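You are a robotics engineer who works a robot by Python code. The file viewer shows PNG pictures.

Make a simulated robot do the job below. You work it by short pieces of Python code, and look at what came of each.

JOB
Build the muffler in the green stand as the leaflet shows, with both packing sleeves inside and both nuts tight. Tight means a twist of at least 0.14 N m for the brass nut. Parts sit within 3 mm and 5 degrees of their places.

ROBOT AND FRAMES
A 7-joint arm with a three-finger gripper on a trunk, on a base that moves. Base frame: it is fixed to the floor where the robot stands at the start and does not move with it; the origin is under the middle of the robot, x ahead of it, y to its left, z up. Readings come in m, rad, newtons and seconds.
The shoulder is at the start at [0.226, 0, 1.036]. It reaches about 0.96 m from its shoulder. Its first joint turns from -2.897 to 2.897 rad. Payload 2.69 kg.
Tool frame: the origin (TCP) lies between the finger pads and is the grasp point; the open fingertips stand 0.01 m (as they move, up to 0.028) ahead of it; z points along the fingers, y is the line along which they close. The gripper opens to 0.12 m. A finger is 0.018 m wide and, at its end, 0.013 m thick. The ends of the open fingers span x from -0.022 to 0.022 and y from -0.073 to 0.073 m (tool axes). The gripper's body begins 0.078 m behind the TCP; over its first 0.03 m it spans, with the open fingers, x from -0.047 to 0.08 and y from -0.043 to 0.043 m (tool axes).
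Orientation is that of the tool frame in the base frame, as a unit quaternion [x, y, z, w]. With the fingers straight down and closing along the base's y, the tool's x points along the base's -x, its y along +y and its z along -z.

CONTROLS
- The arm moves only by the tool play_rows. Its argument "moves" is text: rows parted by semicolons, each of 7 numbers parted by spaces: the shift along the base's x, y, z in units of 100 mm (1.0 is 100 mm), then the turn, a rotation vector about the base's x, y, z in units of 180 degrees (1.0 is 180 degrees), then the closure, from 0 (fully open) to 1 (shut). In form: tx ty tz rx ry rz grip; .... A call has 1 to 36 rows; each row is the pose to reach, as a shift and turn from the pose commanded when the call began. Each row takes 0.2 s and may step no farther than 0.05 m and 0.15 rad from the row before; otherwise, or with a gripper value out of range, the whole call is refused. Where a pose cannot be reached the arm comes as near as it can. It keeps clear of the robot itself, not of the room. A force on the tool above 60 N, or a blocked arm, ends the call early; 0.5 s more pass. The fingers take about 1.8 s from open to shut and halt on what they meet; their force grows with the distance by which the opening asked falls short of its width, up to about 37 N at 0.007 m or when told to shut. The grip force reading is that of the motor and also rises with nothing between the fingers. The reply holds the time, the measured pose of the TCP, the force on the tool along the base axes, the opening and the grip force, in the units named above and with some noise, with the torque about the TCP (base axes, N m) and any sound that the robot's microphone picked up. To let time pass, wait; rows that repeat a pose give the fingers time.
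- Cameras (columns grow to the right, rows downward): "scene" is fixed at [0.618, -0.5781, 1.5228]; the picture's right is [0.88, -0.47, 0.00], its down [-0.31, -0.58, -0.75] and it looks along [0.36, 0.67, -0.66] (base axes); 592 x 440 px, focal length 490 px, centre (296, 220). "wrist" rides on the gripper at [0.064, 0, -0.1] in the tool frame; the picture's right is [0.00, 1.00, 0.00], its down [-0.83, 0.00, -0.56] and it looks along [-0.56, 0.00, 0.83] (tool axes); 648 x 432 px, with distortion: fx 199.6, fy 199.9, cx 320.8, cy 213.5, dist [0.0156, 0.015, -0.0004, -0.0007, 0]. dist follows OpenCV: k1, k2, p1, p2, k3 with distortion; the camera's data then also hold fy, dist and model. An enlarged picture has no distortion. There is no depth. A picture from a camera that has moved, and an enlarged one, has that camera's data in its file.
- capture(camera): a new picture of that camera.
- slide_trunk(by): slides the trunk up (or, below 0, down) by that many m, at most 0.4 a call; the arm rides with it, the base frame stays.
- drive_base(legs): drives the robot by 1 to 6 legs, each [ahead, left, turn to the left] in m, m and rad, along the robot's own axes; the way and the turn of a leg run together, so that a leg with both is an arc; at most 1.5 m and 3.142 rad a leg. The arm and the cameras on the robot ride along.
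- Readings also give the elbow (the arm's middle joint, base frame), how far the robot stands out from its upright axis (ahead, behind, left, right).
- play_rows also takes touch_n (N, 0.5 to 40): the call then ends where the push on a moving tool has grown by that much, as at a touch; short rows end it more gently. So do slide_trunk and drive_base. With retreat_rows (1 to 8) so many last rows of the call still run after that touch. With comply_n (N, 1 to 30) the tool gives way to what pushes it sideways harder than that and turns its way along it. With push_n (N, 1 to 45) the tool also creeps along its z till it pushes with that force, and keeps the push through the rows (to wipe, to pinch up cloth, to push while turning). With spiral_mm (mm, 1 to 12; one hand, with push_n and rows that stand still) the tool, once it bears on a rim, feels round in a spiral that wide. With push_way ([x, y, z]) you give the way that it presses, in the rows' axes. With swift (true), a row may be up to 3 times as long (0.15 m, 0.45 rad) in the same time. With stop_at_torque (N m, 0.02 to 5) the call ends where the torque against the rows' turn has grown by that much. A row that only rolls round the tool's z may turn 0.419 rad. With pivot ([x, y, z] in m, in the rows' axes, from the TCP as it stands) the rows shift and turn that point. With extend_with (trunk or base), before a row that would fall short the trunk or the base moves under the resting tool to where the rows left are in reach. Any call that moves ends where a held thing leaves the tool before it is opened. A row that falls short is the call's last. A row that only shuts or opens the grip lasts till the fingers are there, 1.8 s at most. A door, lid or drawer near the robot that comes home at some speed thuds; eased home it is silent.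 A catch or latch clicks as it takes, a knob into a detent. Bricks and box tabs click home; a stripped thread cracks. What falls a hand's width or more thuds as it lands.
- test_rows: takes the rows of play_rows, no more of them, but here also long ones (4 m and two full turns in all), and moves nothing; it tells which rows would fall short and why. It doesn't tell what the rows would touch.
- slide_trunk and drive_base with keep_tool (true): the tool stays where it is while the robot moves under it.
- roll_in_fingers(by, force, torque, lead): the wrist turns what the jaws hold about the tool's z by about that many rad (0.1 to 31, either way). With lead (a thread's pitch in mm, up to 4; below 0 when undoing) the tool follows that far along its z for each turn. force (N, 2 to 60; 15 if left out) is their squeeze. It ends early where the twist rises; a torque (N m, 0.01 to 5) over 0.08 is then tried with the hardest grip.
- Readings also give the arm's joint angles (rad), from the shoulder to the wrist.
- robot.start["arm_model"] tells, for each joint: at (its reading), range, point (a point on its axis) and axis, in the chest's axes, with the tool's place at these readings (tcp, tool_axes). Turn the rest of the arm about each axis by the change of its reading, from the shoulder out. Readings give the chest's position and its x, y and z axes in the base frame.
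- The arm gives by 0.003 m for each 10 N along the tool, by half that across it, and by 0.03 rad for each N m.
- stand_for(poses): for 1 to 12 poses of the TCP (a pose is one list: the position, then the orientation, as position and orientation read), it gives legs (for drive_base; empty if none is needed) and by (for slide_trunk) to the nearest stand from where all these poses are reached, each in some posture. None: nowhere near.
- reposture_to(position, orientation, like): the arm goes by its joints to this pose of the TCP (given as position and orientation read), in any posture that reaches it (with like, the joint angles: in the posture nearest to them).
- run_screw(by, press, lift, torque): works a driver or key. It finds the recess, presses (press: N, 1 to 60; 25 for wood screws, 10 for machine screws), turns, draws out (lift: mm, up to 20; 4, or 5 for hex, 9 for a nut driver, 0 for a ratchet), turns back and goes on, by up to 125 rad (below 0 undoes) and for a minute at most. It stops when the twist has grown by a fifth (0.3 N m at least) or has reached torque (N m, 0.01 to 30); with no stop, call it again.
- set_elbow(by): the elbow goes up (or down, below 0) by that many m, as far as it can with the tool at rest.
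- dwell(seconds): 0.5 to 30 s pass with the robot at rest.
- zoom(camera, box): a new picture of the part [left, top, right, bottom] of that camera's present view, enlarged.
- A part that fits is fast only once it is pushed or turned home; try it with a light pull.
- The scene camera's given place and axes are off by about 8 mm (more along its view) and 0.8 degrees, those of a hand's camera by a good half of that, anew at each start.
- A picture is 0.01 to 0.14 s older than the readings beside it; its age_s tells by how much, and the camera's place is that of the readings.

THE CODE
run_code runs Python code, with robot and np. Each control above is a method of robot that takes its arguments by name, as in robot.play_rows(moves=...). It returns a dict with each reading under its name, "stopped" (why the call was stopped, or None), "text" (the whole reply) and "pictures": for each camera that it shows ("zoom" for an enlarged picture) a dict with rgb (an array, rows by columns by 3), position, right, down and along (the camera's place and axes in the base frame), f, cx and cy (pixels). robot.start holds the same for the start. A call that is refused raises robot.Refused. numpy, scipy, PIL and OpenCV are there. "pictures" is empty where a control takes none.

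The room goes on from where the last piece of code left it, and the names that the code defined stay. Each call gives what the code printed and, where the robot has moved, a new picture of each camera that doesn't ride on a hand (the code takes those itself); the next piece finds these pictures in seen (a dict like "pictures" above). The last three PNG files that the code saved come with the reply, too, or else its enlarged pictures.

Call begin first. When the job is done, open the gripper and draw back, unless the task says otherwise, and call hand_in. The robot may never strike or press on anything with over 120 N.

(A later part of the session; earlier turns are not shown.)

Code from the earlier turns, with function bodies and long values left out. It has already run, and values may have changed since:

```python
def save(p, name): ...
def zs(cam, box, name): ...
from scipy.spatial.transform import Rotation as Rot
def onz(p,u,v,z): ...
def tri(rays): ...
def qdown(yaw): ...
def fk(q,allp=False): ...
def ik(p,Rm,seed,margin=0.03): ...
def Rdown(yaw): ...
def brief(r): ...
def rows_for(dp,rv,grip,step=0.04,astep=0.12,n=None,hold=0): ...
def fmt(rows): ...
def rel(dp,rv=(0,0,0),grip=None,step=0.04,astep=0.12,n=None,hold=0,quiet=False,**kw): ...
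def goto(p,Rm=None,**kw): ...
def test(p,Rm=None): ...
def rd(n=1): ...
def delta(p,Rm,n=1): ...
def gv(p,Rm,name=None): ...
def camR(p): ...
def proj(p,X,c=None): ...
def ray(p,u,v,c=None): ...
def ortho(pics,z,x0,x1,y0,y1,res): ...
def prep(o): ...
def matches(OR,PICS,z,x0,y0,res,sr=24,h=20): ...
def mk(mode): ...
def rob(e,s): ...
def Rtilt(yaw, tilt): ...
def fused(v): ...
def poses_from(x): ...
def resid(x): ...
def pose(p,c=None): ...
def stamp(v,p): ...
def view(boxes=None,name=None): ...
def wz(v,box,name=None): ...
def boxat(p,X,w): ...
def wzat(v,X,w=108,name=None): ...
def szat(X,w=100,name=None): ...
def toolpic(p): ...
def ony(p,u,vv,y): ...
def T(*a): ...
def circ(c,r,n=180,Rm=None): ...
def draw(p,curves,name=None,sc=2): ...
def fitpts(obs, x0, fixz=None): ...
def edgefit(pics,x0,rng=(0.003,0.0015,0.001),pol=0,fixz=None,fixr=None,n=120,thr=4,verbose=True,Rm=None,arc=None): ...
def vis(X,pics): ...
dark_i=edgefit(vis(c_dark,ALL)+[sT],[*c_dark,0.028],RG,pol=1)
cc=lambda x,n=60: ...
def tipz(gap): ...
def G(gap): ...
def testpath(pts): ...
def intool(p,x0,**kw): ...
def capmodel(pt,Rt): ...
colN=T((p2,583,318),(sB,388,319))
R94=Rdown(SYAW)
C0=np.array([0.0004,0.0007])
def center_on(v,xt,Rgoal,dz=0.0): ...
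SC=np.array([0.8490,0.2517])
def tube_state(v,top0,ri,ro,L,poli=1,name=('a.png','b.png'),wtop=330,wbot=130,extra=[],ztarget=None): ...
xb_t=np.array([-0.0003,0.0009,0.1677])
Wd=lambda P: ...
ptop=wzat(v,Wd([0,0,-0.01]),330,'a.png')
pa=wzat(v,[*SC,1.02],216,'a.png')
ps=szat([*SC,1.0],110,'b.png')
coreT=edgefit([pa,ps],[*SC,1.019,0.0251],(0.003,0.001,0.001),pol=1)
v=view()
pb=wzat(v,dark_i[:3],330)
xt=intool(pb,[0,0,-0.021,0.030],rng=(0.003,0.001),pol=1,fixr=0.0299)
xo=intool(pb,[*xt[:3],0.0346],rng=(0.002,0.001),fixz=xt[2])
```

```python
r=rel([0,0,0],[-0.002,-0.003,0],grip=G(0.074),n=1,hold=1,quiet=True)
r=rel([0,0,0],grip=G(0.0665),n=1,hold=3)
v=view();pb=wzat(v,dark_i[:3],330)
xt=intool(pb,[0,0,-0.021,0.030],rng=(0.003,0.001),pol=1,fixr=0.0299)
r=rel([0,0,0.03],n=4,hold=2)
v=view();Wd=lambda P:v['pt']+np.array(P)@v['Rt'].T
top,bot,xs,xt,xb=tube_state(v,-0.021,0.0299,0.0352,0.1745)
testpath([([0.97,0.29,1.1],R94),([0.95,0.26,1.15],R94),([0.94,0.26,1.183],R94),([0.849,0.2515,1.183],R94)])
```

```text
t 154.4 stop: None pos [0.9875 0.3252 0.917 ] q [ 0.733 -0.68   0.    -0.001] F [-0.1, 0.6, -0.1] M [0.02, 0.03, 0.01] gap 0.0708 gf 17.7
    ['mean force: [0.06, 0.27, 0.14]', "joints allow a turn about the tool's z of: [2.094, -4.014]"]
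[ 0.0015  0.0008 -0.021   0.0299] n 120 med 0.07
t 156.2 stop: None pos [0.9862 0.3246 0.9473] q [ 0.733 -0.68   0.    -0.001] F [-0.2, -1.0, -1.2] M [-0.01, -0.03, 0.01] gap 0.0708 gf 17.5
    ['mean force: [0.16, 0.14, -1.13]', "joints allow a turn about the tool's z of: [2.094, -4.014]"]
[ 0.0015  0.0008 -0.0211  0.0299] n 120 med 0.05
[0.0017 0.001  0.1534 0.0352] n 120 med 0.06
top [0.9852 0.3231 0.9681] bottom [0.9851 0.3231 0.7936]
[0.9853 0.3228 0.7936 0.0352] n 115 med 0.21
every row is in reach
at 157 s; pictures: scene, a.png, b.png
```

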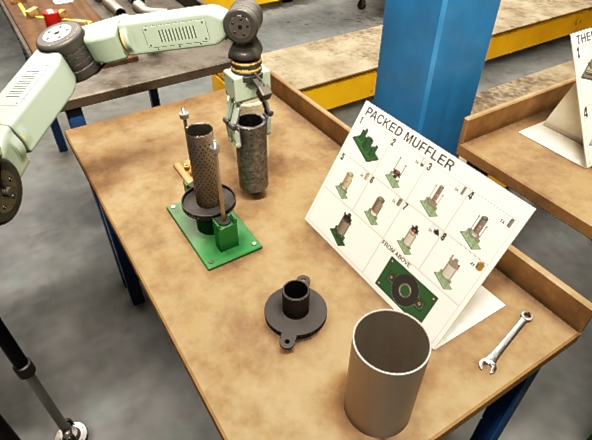

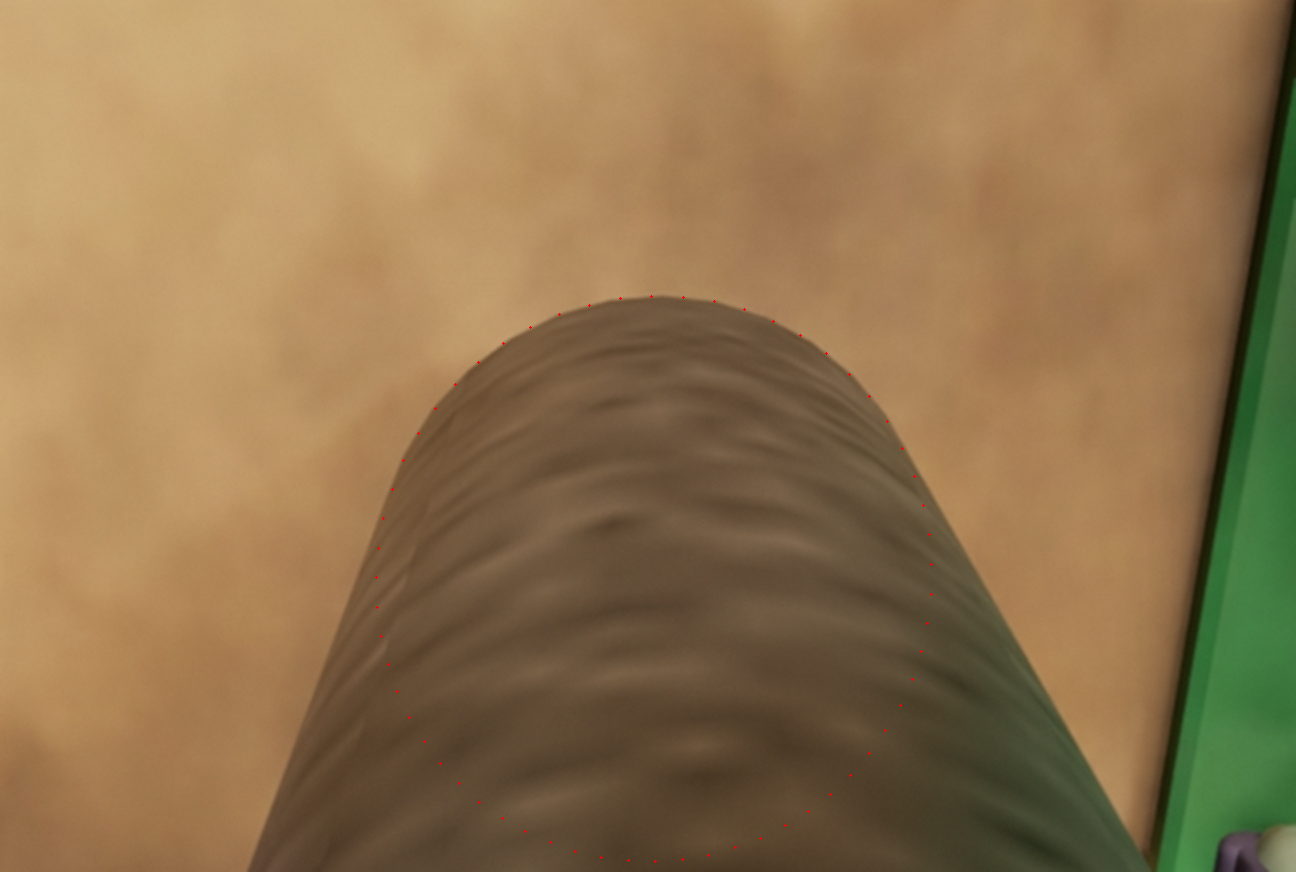

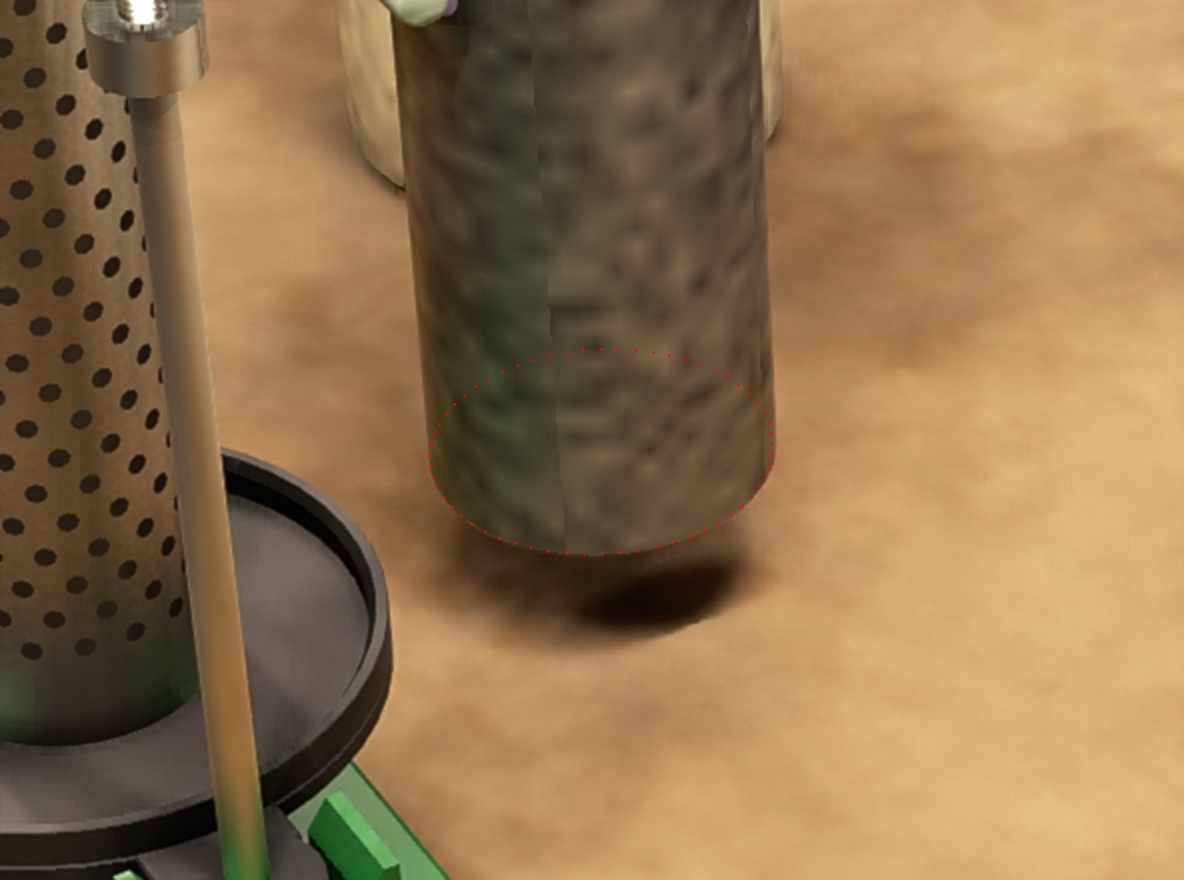

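```python
r=goto([0.975,0.30,1.10],R94,step=0.02,quiet=True)
r=goto([0.94,0.26,1.16],R94,step=0.015,quiet=True)
r=goto([0.93,0.258,1.184],R94,step=0.01);print(r['joint angles'])
v=view();Wd=lambda P:v['pt']+np.array(P)@v['Rt'].T
print(v['pt'],Rot.from_matrix(v['Rt']@R94.T).as_rotvec(),'lowest',Wd([0.0017,0.001,0.155]))
top,bot,xs,xt,xb=tube_state(v,-0.021,0.0299,0.0352,0.1745,extra=[cc(coreT)])
```

```text
t 163.5 stop: None pos [0.9294 0.2569 1.1821] q [ 0.733 -0.68   0.005 -0.002] F [0.0, -0.4, -1.2] M [-0.01, 0.0, -0.01] gap 0.0708 gf 18.1
    ["joints allow a turn about the tool's z of: [2.094, -3.84]"]
[-0.942, 2.159, 1.175, 1.353, 1.025, 2.007, 0.829]
[0.9289 0.2571 1.1824] [-0.0035 -0.0096  0.0001] lowest [0.9295 0.2548 1.0274]
[ 0.0015  0.0008 -0.0211  0.0299] n 119 med 0.06
[0.0016 0.0009 0.1534 0.0352] n 120 med 0.08
top [0.928  0.2556 1.2035] bottom [0.9296 0.2548 1.029 ]
[0.9289 0.2535 1.029  0.0352] n 120 med 0.21
at 164 s; pictures: scene, a.png, b.png
```

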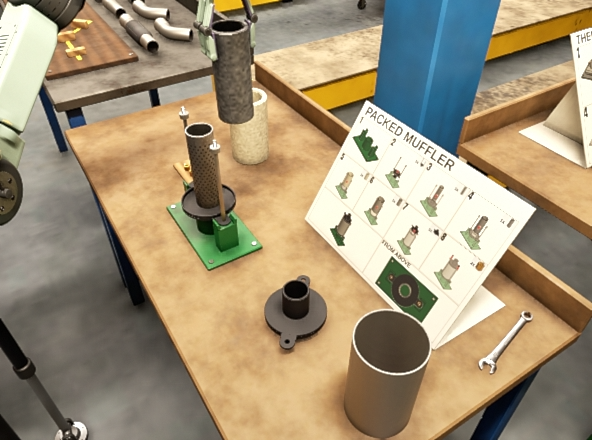

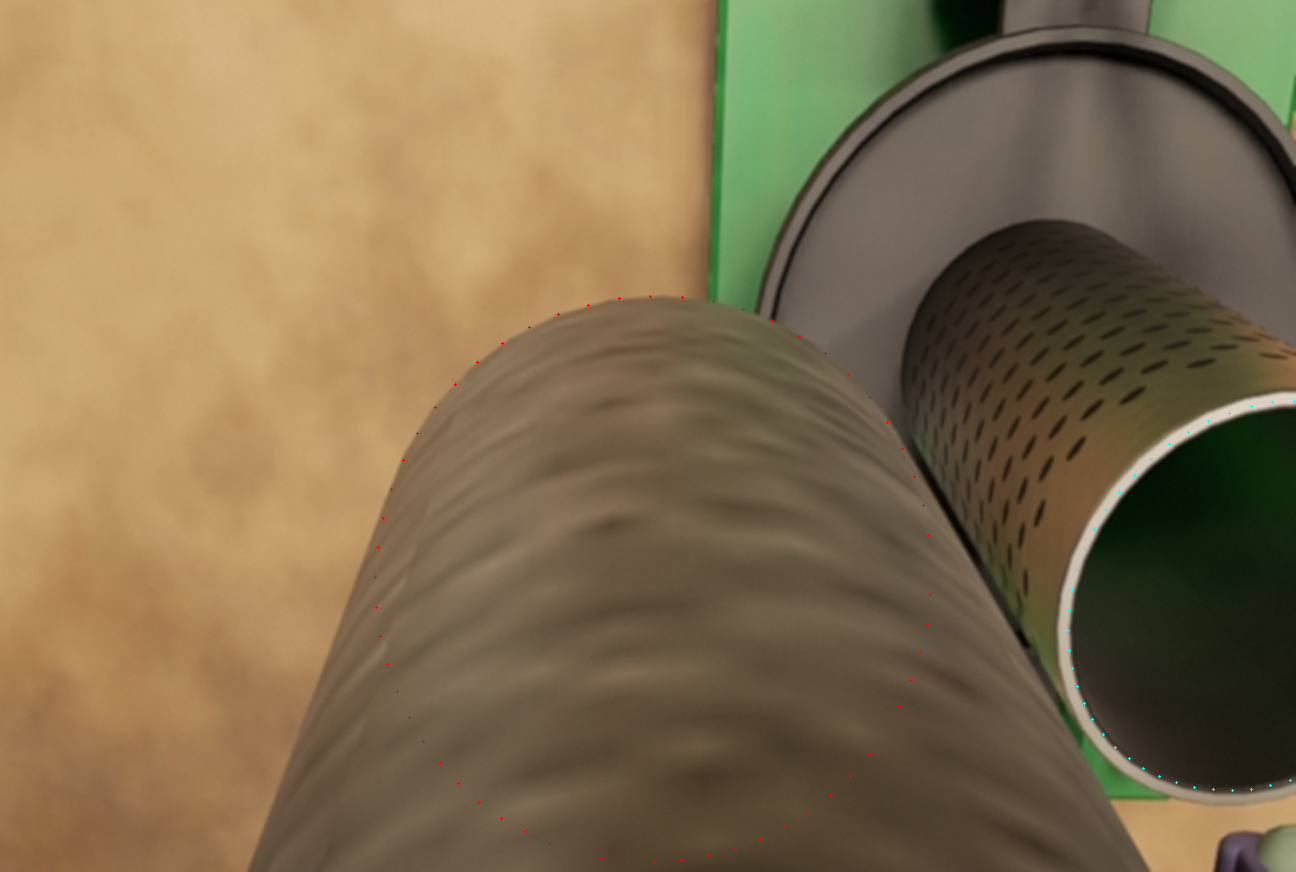

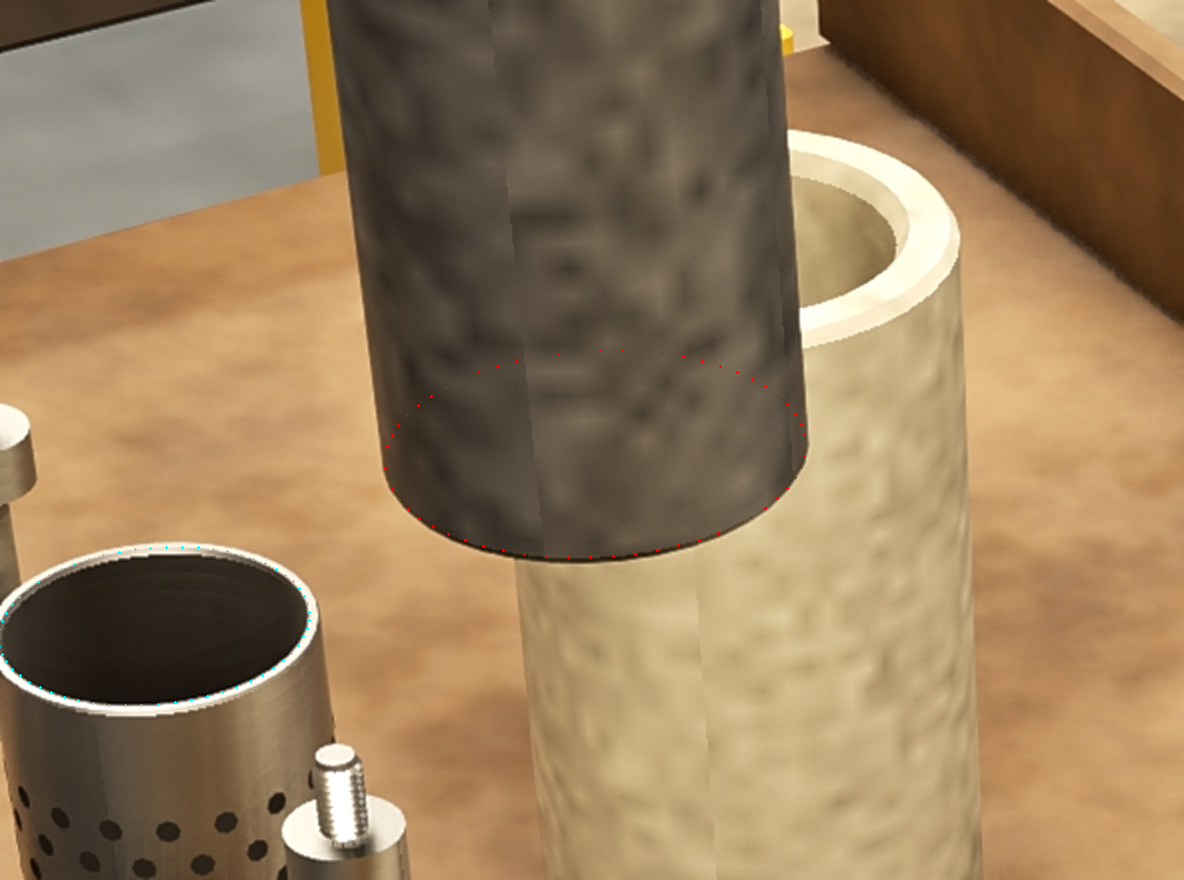

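```python
def place(bt,goal,Rg,v=None,gain=1.0,**kw):
    # bring tool point bt to goal with orientation Rg, from the fused pose
    v=v or view()
    rv=Rot.from_matrix(Rg@v['Rt'].T).as_rotvec()*gain
    Rn=Rot.from_rotvec(rv).as_matrix()@v['Rt']
    dp=np.array(goal)-Rn@np.array(bt)-v['pt']
    return rel(dp,rv,**kw)
def where(bt):
    v=view();b=v['pt']+v['Rt']@np.array(bt)
    print('pt',v['pt'],'point',b,'tilt',Rot.from_matrix(v['Rt']@R94.T).as_rotvec(),'F',v['r']['mean force'],'M',v['r']['moment'],'gap',v['r']['finger_gap']);return v,b
BT=np.array([0.0016,0.0009,0.155])
place(BT,[0.8494,0.2515,1.028],R94,v=v,gain=0.6,step=0.01,touch_n=2)
v,b=where(BT)
place(BT,[0.8494,0.2515,1.025],R94,v=v,gain=0.5,n=2,hold=1,quiet=True)
v,b=where(BT)
pbot=wzat(v,b+[0,-0.02,-0.03],150);ps=szat(b,90)
ex=[circ(b+[0,0,0.0015],0.0352,60),circ(coreT[:3],0.0269,60),circ([*SC,0.848],0.0592,80),circ(colN,0.0095,30),circ([*SC,0.95],0.0269,60)]
draw(pbot,ex,'a.png');draw(ps,ex,'b.png');
```

```text
t 167.6 stop: None pos [0.8508 0.2548 1.1841] q [ 0.733 -0.68  -0.003 -0.001] F [0.5, 0.5, -1.0] M [0.01, -0.03, -0.02] gap 0.0708 gf 17.5
    ["joints allow a turn about the tool's z of: [2.269, -3.665]"]
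pt [0.8516 0.2543 1.1842] point [0.8504 0.2534 1.0292] tilt [0.0051 0.0028 0.0002] F [-0.12, 0.12, -1.46] M [0.0, -0.01, 0.0] gap 0.0708
pt [0.8501 0.2524 1.1803] point [0.8489 0.2515 1.0253] tilt [ 0.0051  0.0028 -0.0001] F [-0.02, 0.06, -1.37] M [0.0, -0.01, 0.02] gap 0.0708
at 169 s; pictures: scene, a.png, b.png
```

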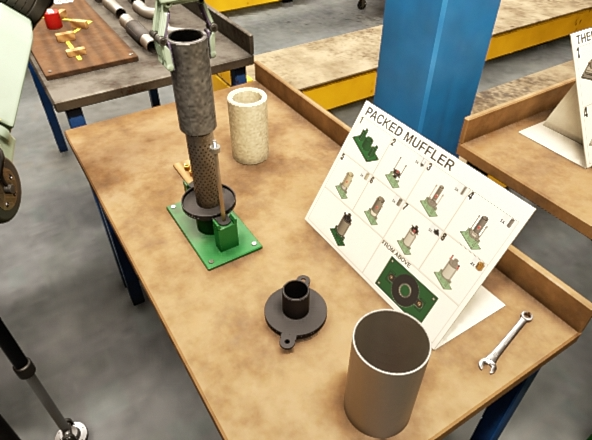

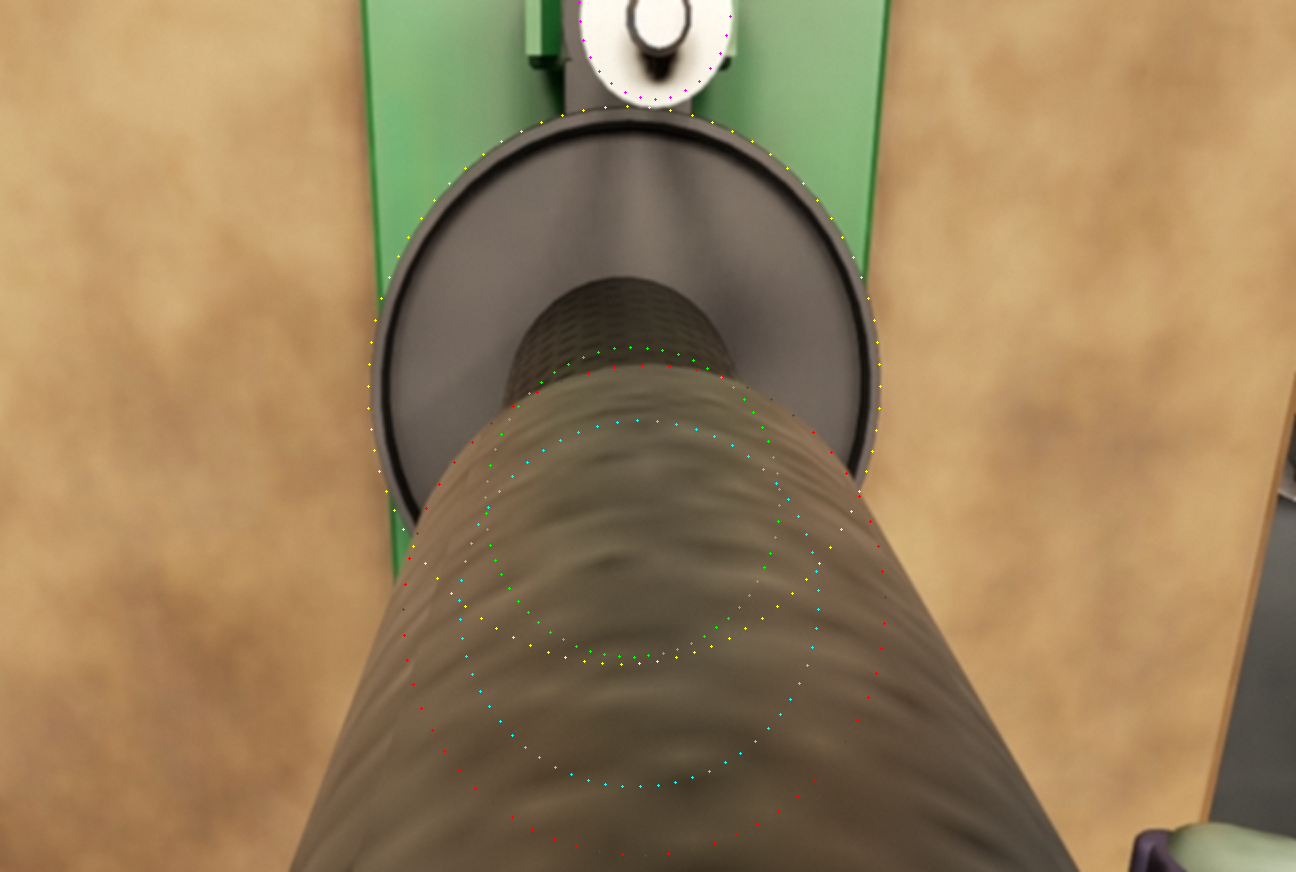

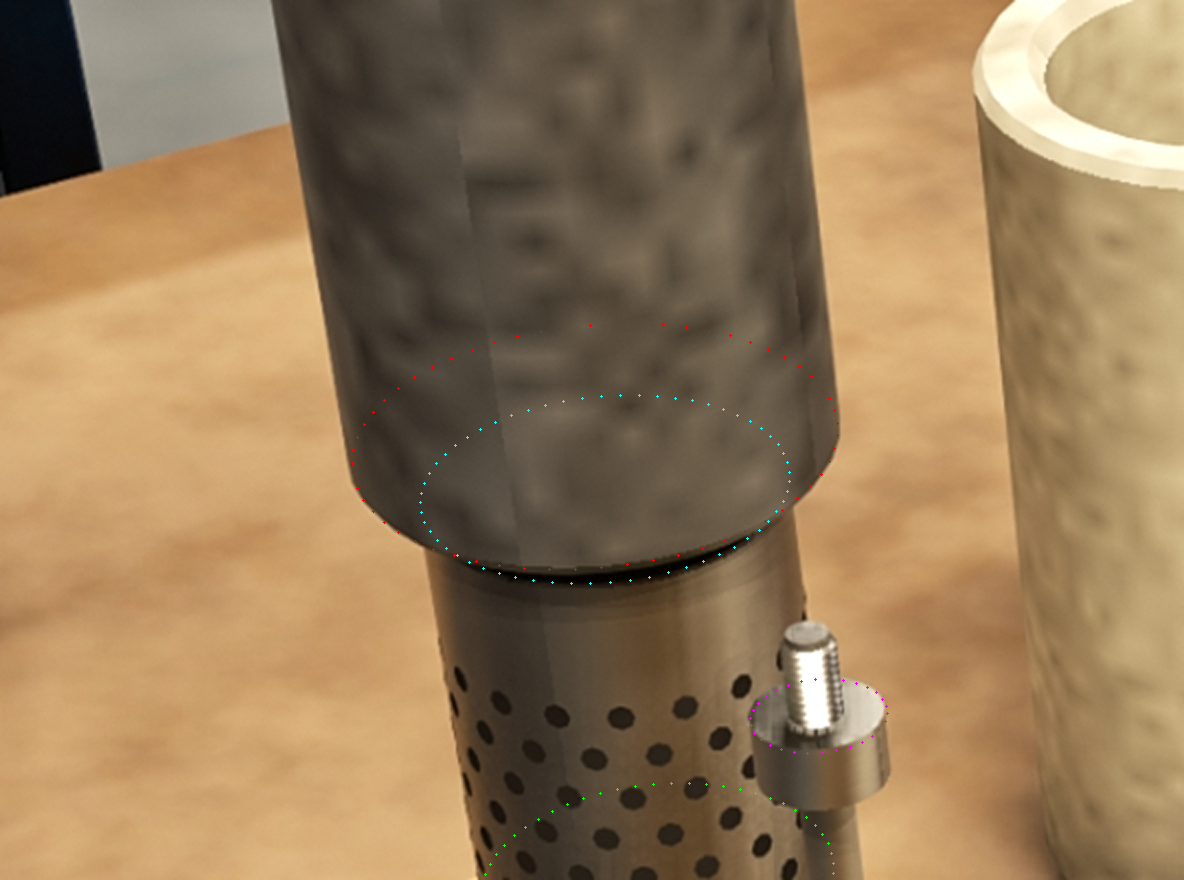

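```python
r=rel([0.0005,0.0003,-0.025],step=0.002,touch_n=4)
v,b=where(BT)
if not r['stopped']:
    r=place(BT,[*SC,0.95],R94,v=v,gain=0.3,step=0.004,touch_n=4)
    v,b=where(BT)
ptop=wzat(v,v['pt']+[0,0,0.021],330,'a.png');x=intool(ptop,xt,rng=(0.003,0.001),pol=1,fixr=0.0299)
```

```text
t 172.2 stop: None pos [0.8499 0.2541 1.1557] q [ 0.733 -0.68  -0.003 -0.001] F [-0.2, -0.3, -1.9] M [-0.01, 0.0, 0.0] gap 0.0708 gf 17.6
    ["joints allow a turn about the tool's z of: [2.269, -0.175]"]
pt [0.8501 0.2535 1.1562] point [0.8489 0.2526 1.0012] tilt [0.0046 0.0028 0.0004] F [0.02, -0.08, -1.74] M [-0.03, 0.01, 0.01] gap 0.0708
t 175.7 stop: None pos [0.852  0.2519 1.1027] q [ 0.734 -0.68   0.001  0.001] F [-1.2, 0.8, -0.9] M [-0.01, -0.03, 0.0] gap 0.0708 gf 17.6
    ["joints allow a turn about the tool's z of: [2.443, -0.349]"]
pt [0.8516 0.2519 1.1036] point [0.8507 0.2499 0.9487] tilt [-0.0022  0.0004  0.002 ] F [-0.02, 0.19, -1.23] M [0.0, 0.03, 0.01] gap 0.0708
[ 0.0015  0.0008 -0.0211  0.0299] n 118 med 0.07
at 176 s; pictures: scene, a.png
```

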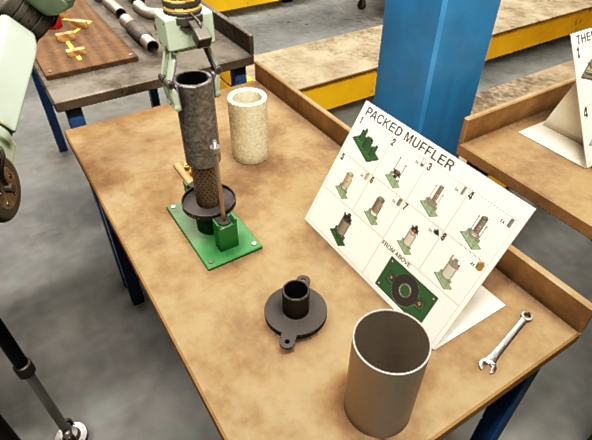

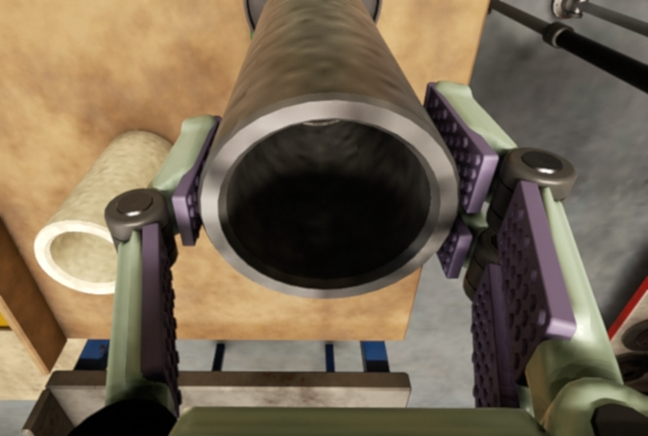

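```python
r=rel([-0.0013,0.0013,-0.05],step=0.004,touch_n=4)
v,b=where(BT)
if not r['stopped']:
    d=np.clip((SC-b[:2])*0.7,-0.001,0.001)
    r=rel([d[0],d[1],-0.05],step=0.004,touch_n=4)
    v,b=where(BT)
if not r['stopped']:
    r=rel([0,0,0.838-b[2]],step=0.001,touch_n=4)
    v,b=where(BT)
ptop=wzat(v,v['pt']+[0,0,0.021],330,'a.png');x=intool(ptop,xt,rng=(0.003,0.001),pol=1,fixr=0.0299)
ps=szat([*SC,0.85],90);draw(ps,[circ([*SC,0.841],0.0352,60)],'b.png');
```

```text
t 179.2 stop: None pos [0.8493 0.2525 1.0539] q [ 0.734 -0.68   0.     0.   ] F [0.4, -0.3, -1.7] M [-0.01, 0.03, 0.0] gap 0.0708 gf 17.6
    ["joints allow a turn about the tool's z of: [2.443, -0.524]"]
pt [0.849  0.253  1.0544] point [0.8481 0.2511 0.8994] tilt [-0.0017  0.0004  0.0009] F [-0.13, -0.01, -1.18] M [-0.03, -0.01, -0.02] gap 0.0708
t 182.8 stop: None pos [0.8513 0.2541 1.0054] q [ 0.734 -0.68   0.001  0.001] F [-0.6, -0.5, -0.7] M [-0.02, 0.0, 0.01] gap 0.0708 gf 17.7
    ["joints allow a turn about the tool's z of: [2.443, -0.698]"]
pt [0.8508 0.254  1.0053] point [0.8498 0.252  0.8503] tilt [-0.0018  0.001   0.0004] F [-0.05, -0.12, -1.4] M [-0.02, 0.0, -0.02] gap 0.0708
t 186.1 stop: stopped in row 12: the force on the tool changed by as much as was asked; the commanded pose now lies on the row's line, as far along as the tool got pos [0.8499 0.2551 0.9948] q [ 0.734 -0.68   0.001  0.   ] F [-0.7, -0.4, 0.9] M [-0.01, -0.04, -0.02] gap 0.0708 gf 17.8
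    ["joints allow a turn about the tool's z of: [2.443, -0.873]", "stopped in row 12: the force on the tool changed by as much as was asked; the commanded pose now lies on the row's line, as far along as the tool got"]
pt [0.8504 0.2541 0.9958] point [0.8492 0.2523 0.8408] tilt [-0.001   0.0024  0.0007] F [-0.04, 0.38, 0.6] M [0.01, -0.01, 0.01] gap 0.0708
[ 0.0015  0.0008 -0.0212  0.0299] n 120 med 0.07
at 187 s; pictures: scene, a.png, b.png
```

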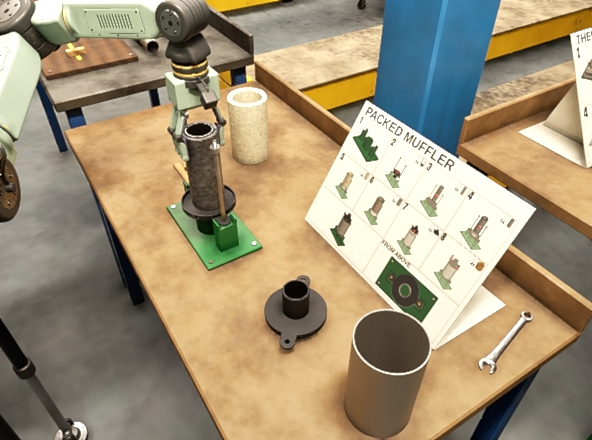

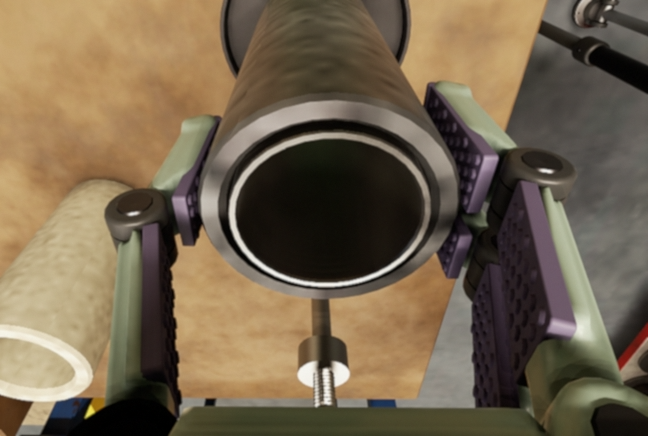

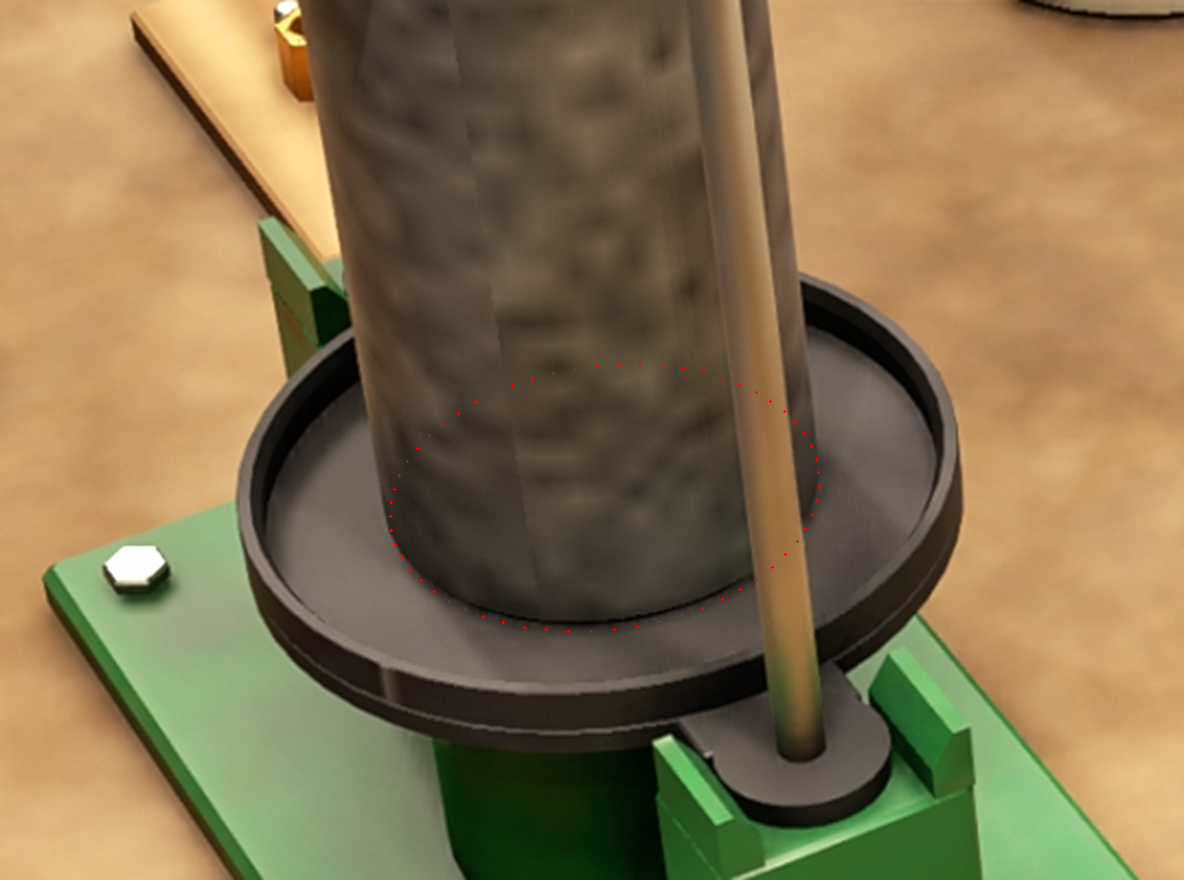

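```python
r=rel([0,0,0],grip=G(0.095),n=1,hold=1,quiet=True)
r=rel([0,0,0.095],step=0.02,quiet=True)
v=view();pa=wzat(v,[*SC,1.02],216,'a.png')
darkT=edgefit([pa],[*SC,1.017,0.0344],(0.002,0.001),fixr=0.0344)
r=goto([1.048,0.487,1.08],R94,grip=0.0,quiet=True)
r=goto([1.048,0.487,0.985],R94,step=0.02,quiet=True)
v=view();pb=wzat(v,[1.048,0.487,0.937],280)
xt=intool(pb,[0,0,0.048,0.039],rng=(0.003,0.001),fixz=0.0475);print(v['pt'],Rot.from_matrix(v['Rt']@R94.T).as_rotvec())
xo=intool(pb,[*xt[:3],0.049],rng=(0.002,0.001),fixz=0.0475);
draw(toolpic(pb),[cc(xt),cc(xo)],'b.png');
```

```text
[0.8488 0.2533 1.0187 0.0344] n 117 med 0.1
[-0.0011 -0.0003  0.0475  0.0386] n 78 med 0.23
[1.0469 0.4882 0.9842] [-0.      0.0016 -0.0001]
[ 0.0009 -0.0019  0.0475  0.0494] n 120 med 0.08
at 195 s; pictures: scene, a.png, b.png
```

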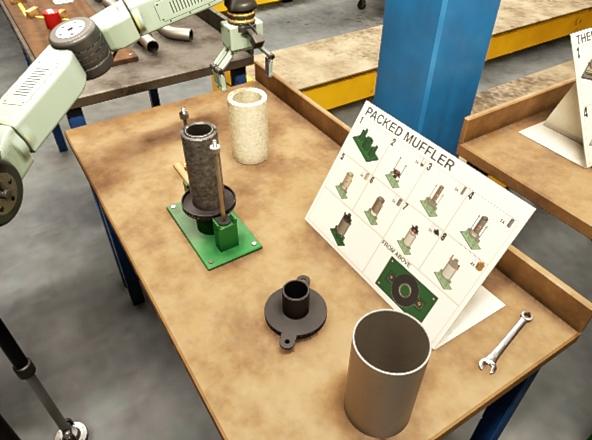

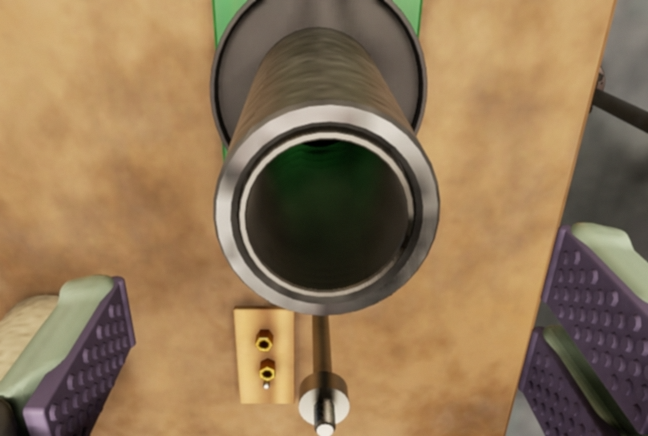

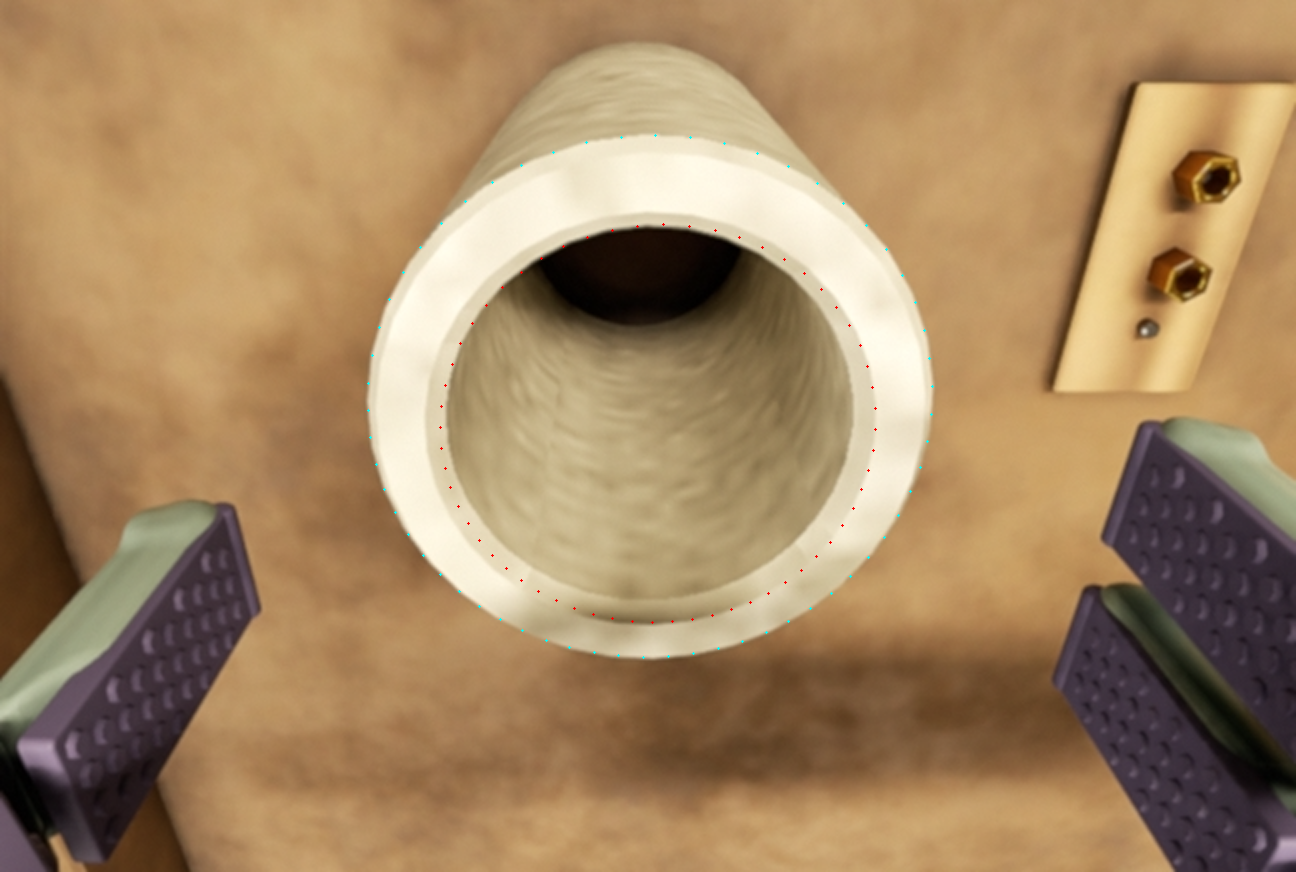

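```python
r=goto([1.0492,0.4885,0.913],R94,step=0.01,touch_n=3)
v=view();pb=wzat(v,[1.048,0.487,0.937],400)
xo=intool(pb,[0,0,-0.022,0.050],rng=(0.003,0.0015,0.001),fixr=0.050);print(v['pt'],Rot.from_matrix(v['Rt']@R94.T).as_rotvec())
if np.linalg.norm(xo[:2]-C0)>0.001:
    d=v['Rt']@np.array([*(xo[:2]-C0),0]);rel([d[0],d[1],0],n=1,hold=1,quiet=True)
    v=view();pb=wzat(v,[1.048,0.487,0.937],400)
    xo=intool(pb,[0,0,-0.022,0.050],rng=(0.003,0.0015,0.001),fixr=0.050)
draw(toolpic(pb),[cc(xo)],'a.png');
```

```text
t 198.5 stop: None pos [1.0491 0.488  0.9123] q [ 0.733 -0.68   0.     0.   ] F [0.5, 0.0, -0.7] M [-0.04, 0.0, -0.01] gap 0.1201 gf 0.1
    ["joints allow a turn about the tool's z of: [1.571, -4.363]"]
[ 0.0013  0.001  -0.0226  0.05  ] n 115 med 0.23
[1.0493 0.4885 0.913 ] [-0.0004  0.0014 -0.0002]
at 199 s; pictures: scene, a.png
```

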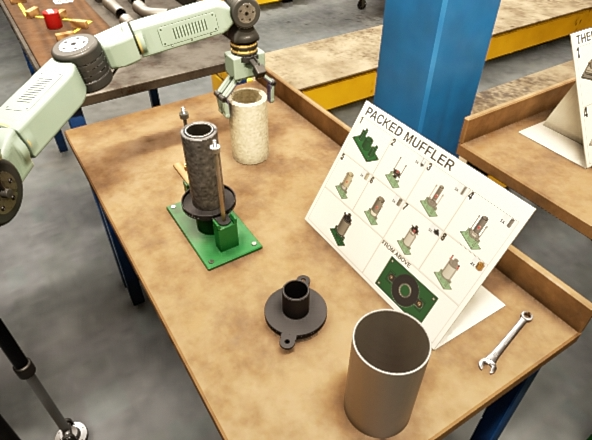

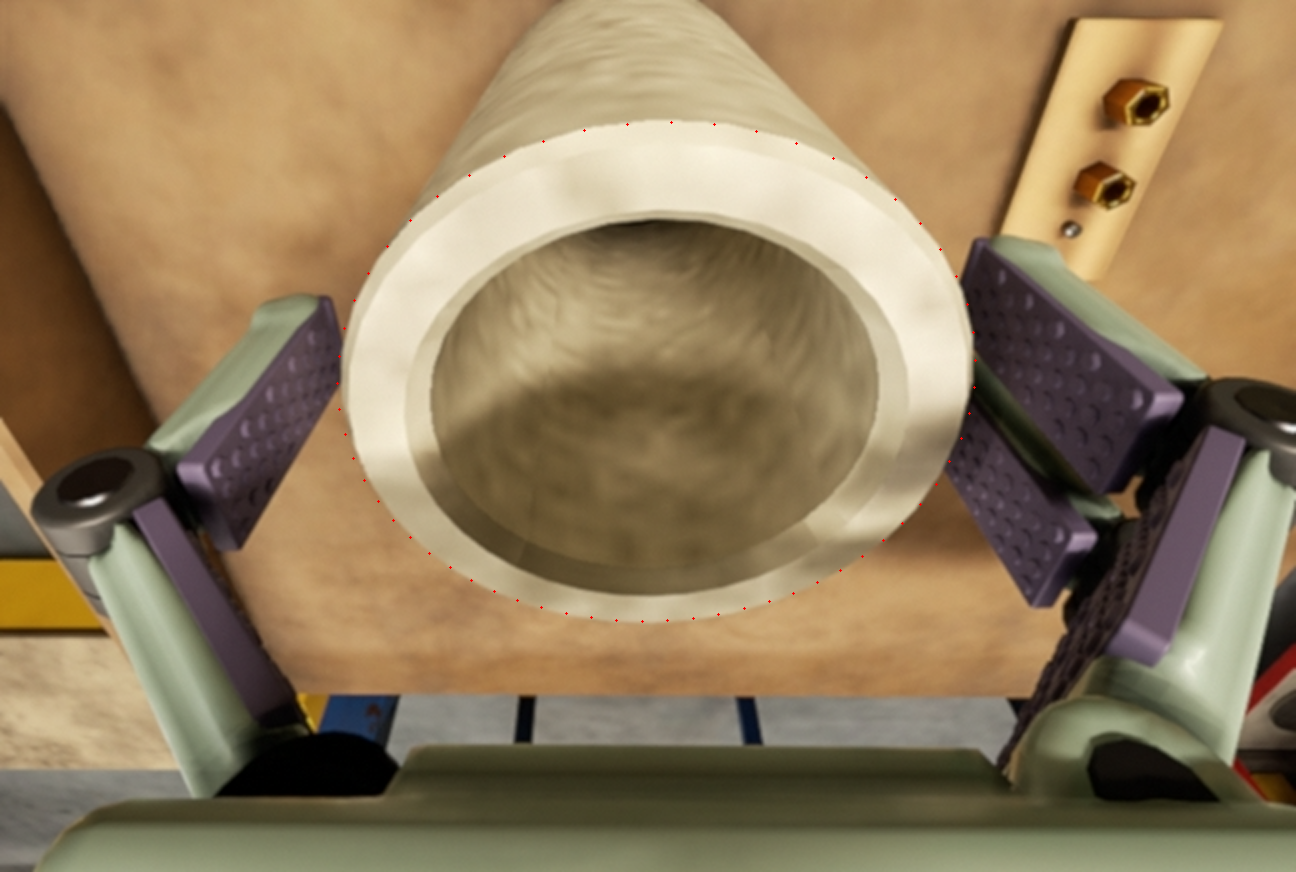

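```python
r=rel([0,0,0],grip=G(0.104),n=1,hold=1,quiet=True)
r=rel([0,0,0],grip=G(0.0955),n=1,hold=3)
r=rel([0,0,0.03],n=4,hold=2)
v=view();Wd=lambda P:v['pt']+np.array(P)@v['Rt'].T
top,bot,xs,xt,xb=tube_state(v,-0.0226,0.050,0.050,0.172,poli=0,wtop=400,wbot=160)
```

```text
t 201.4 stop: None pos [1.0492 0.4885 0.9127] q [ 0.733 -0.68   0.003  0.   ] F [0.0, 1.4, 0.1] M [0.02, 0.0, 0.01] gap 0.0993 gf 17.3
    ['mean force: [-0.09, 0.31, 0.11]', "joints allow a turn about the tool's z of: [1.571, -4.363]"]
t 202.7 stop: None pos [1.0508 0.4896 0.9447] q [ 0.733 -0.68   0.003  0.   ] F [0.1, 0.4, -1.6] M [0.04, 0.02, -0.02] gap 0.0993 gf 18.2
    ['mean force: [-0.07, 0.15, -1.45]', "joints allow a turn about the tool's z of: [1.571, -4.363]"]
[ 0.0024 -0.0002 -0.0226  0.05  ] n 110 med 0.25
[0.0011 0.001  0.1494 0.05  ] n 118 med 0.05
top [1.0508 0.4872 0.9671] bottom [1.0503 0.4876 0.7951]
[1.0486 0.4857 0.7951 0.05  ] n 120 med 0.14
at 203 s; pictures: scene, a.png, b.png
```

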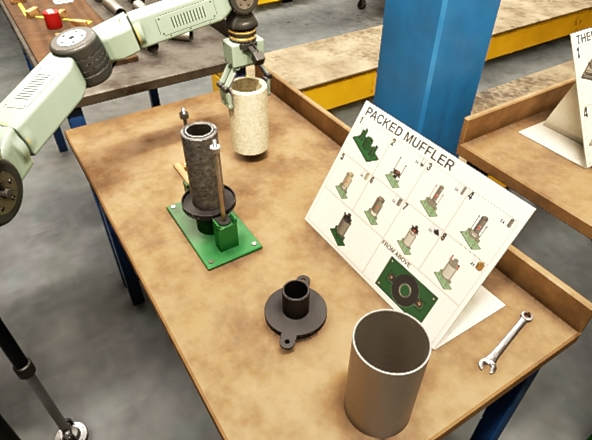

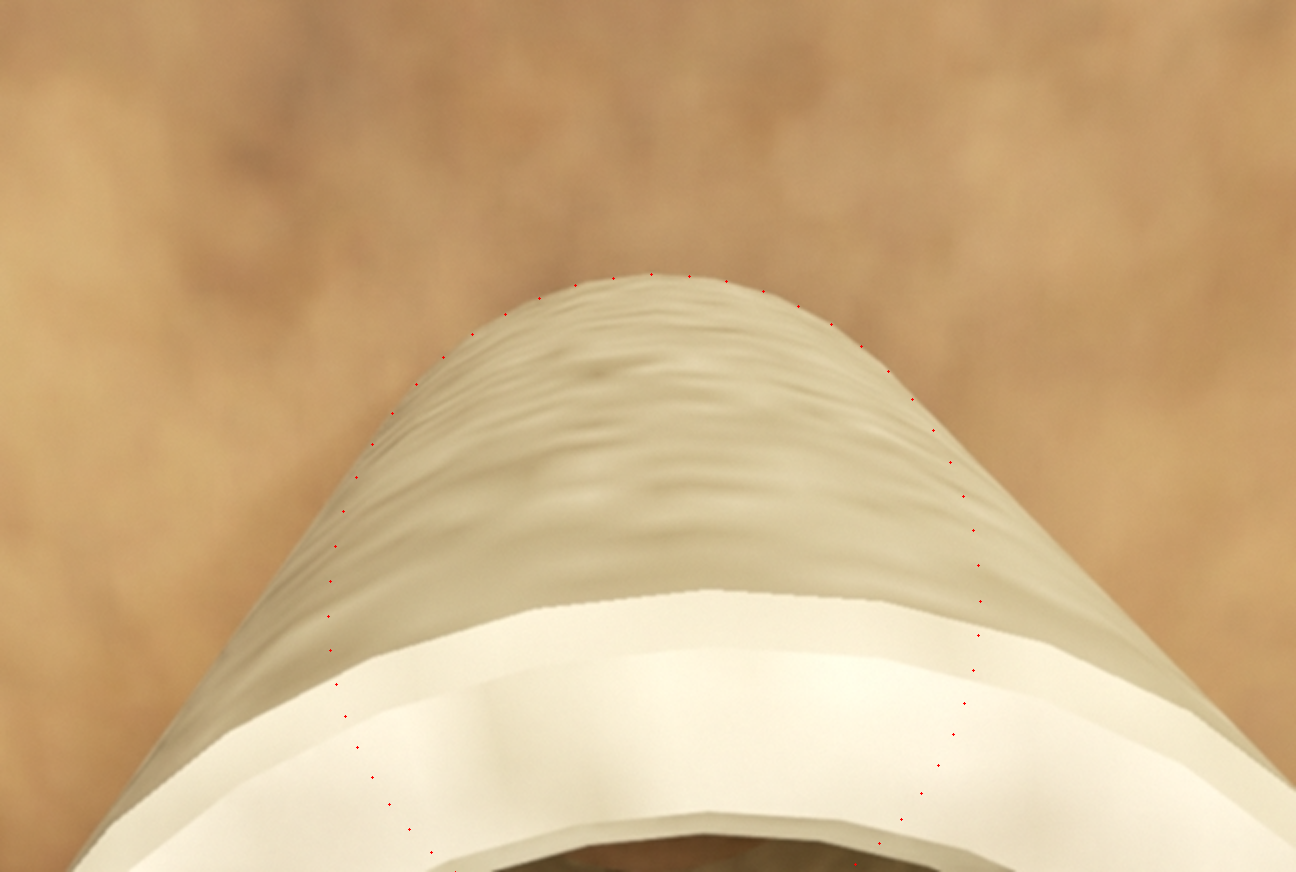

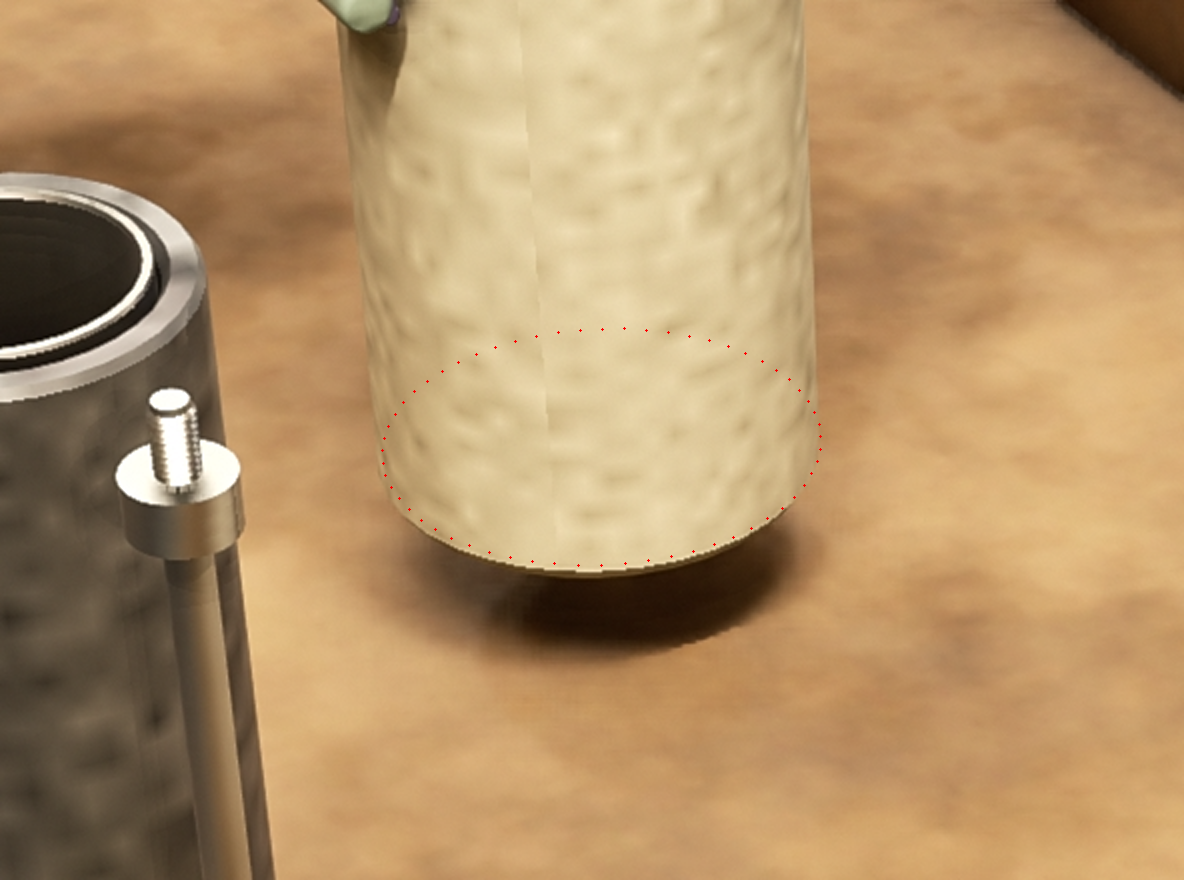

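```python
BT=np.array([0.0014,0.001,0.152])
r=goto([1.02,0.38,1.08],R94,step=0.02,quiet=True)
r=goto([0.965,0.262,1.15],R94,step=0.015,quiet=True)
r=goto([0.948,0.26,1.18],R94,step=0.01);print(r['joint angles'])
v,b=where(BT)
top,bot,xs,xt,xb=tube_state(v,-0.0226,0.050,0.0497,0.172,poli=0,wtop=400,wbot=160,extra=[cc(darkT)])
pd=wzat(v,[*SC,1.017],130);x=edgefit([pd],[*SC,1.0192,0.0251],(0.002,0.001),pol=1,fixz=1.0192)
```

```text
t 211.2 stop: None pos [0.9493 0.2604 1.1784] q [ 0.734 -0.679  0.004  0.001] F [0.6, -0.4, -1.2] M [-0.02, 0.01, 0.0] gap 0.0993 gf 17.5
    ["joints allow a turn about the tool's z of: [2.094, -3.84]"]
[-0.888, 2.15, 1.22, 1.272, 1.056, 2.014, 0.873]
pt [0.9495 0.2601 1.1788] point [0.9491 0.2574 1.0268] tilt [-0.0079 -0.0036  0.0009] F [-0.19, 0.05, -1.32] M [0.03, -0.02, 0.03] gap 0.0993
[ 0.0024 -0.0002 -0.0227  0.05  ] n 106 med 0.26
[0.0015 0.001  0.1493 0.0497] n 118 med 0.06
top [0.9498 0.2579 1.2015] bottom [0.9491 0.2574 1.0295]
[0.9489 0.2574 1.0295 0.0497] n 114 med 0.17
[0.8495 0.2519 1.0192 0.0251] n 90 med 0.04
at 212 s; pictures: scene, a.png, b.png
```

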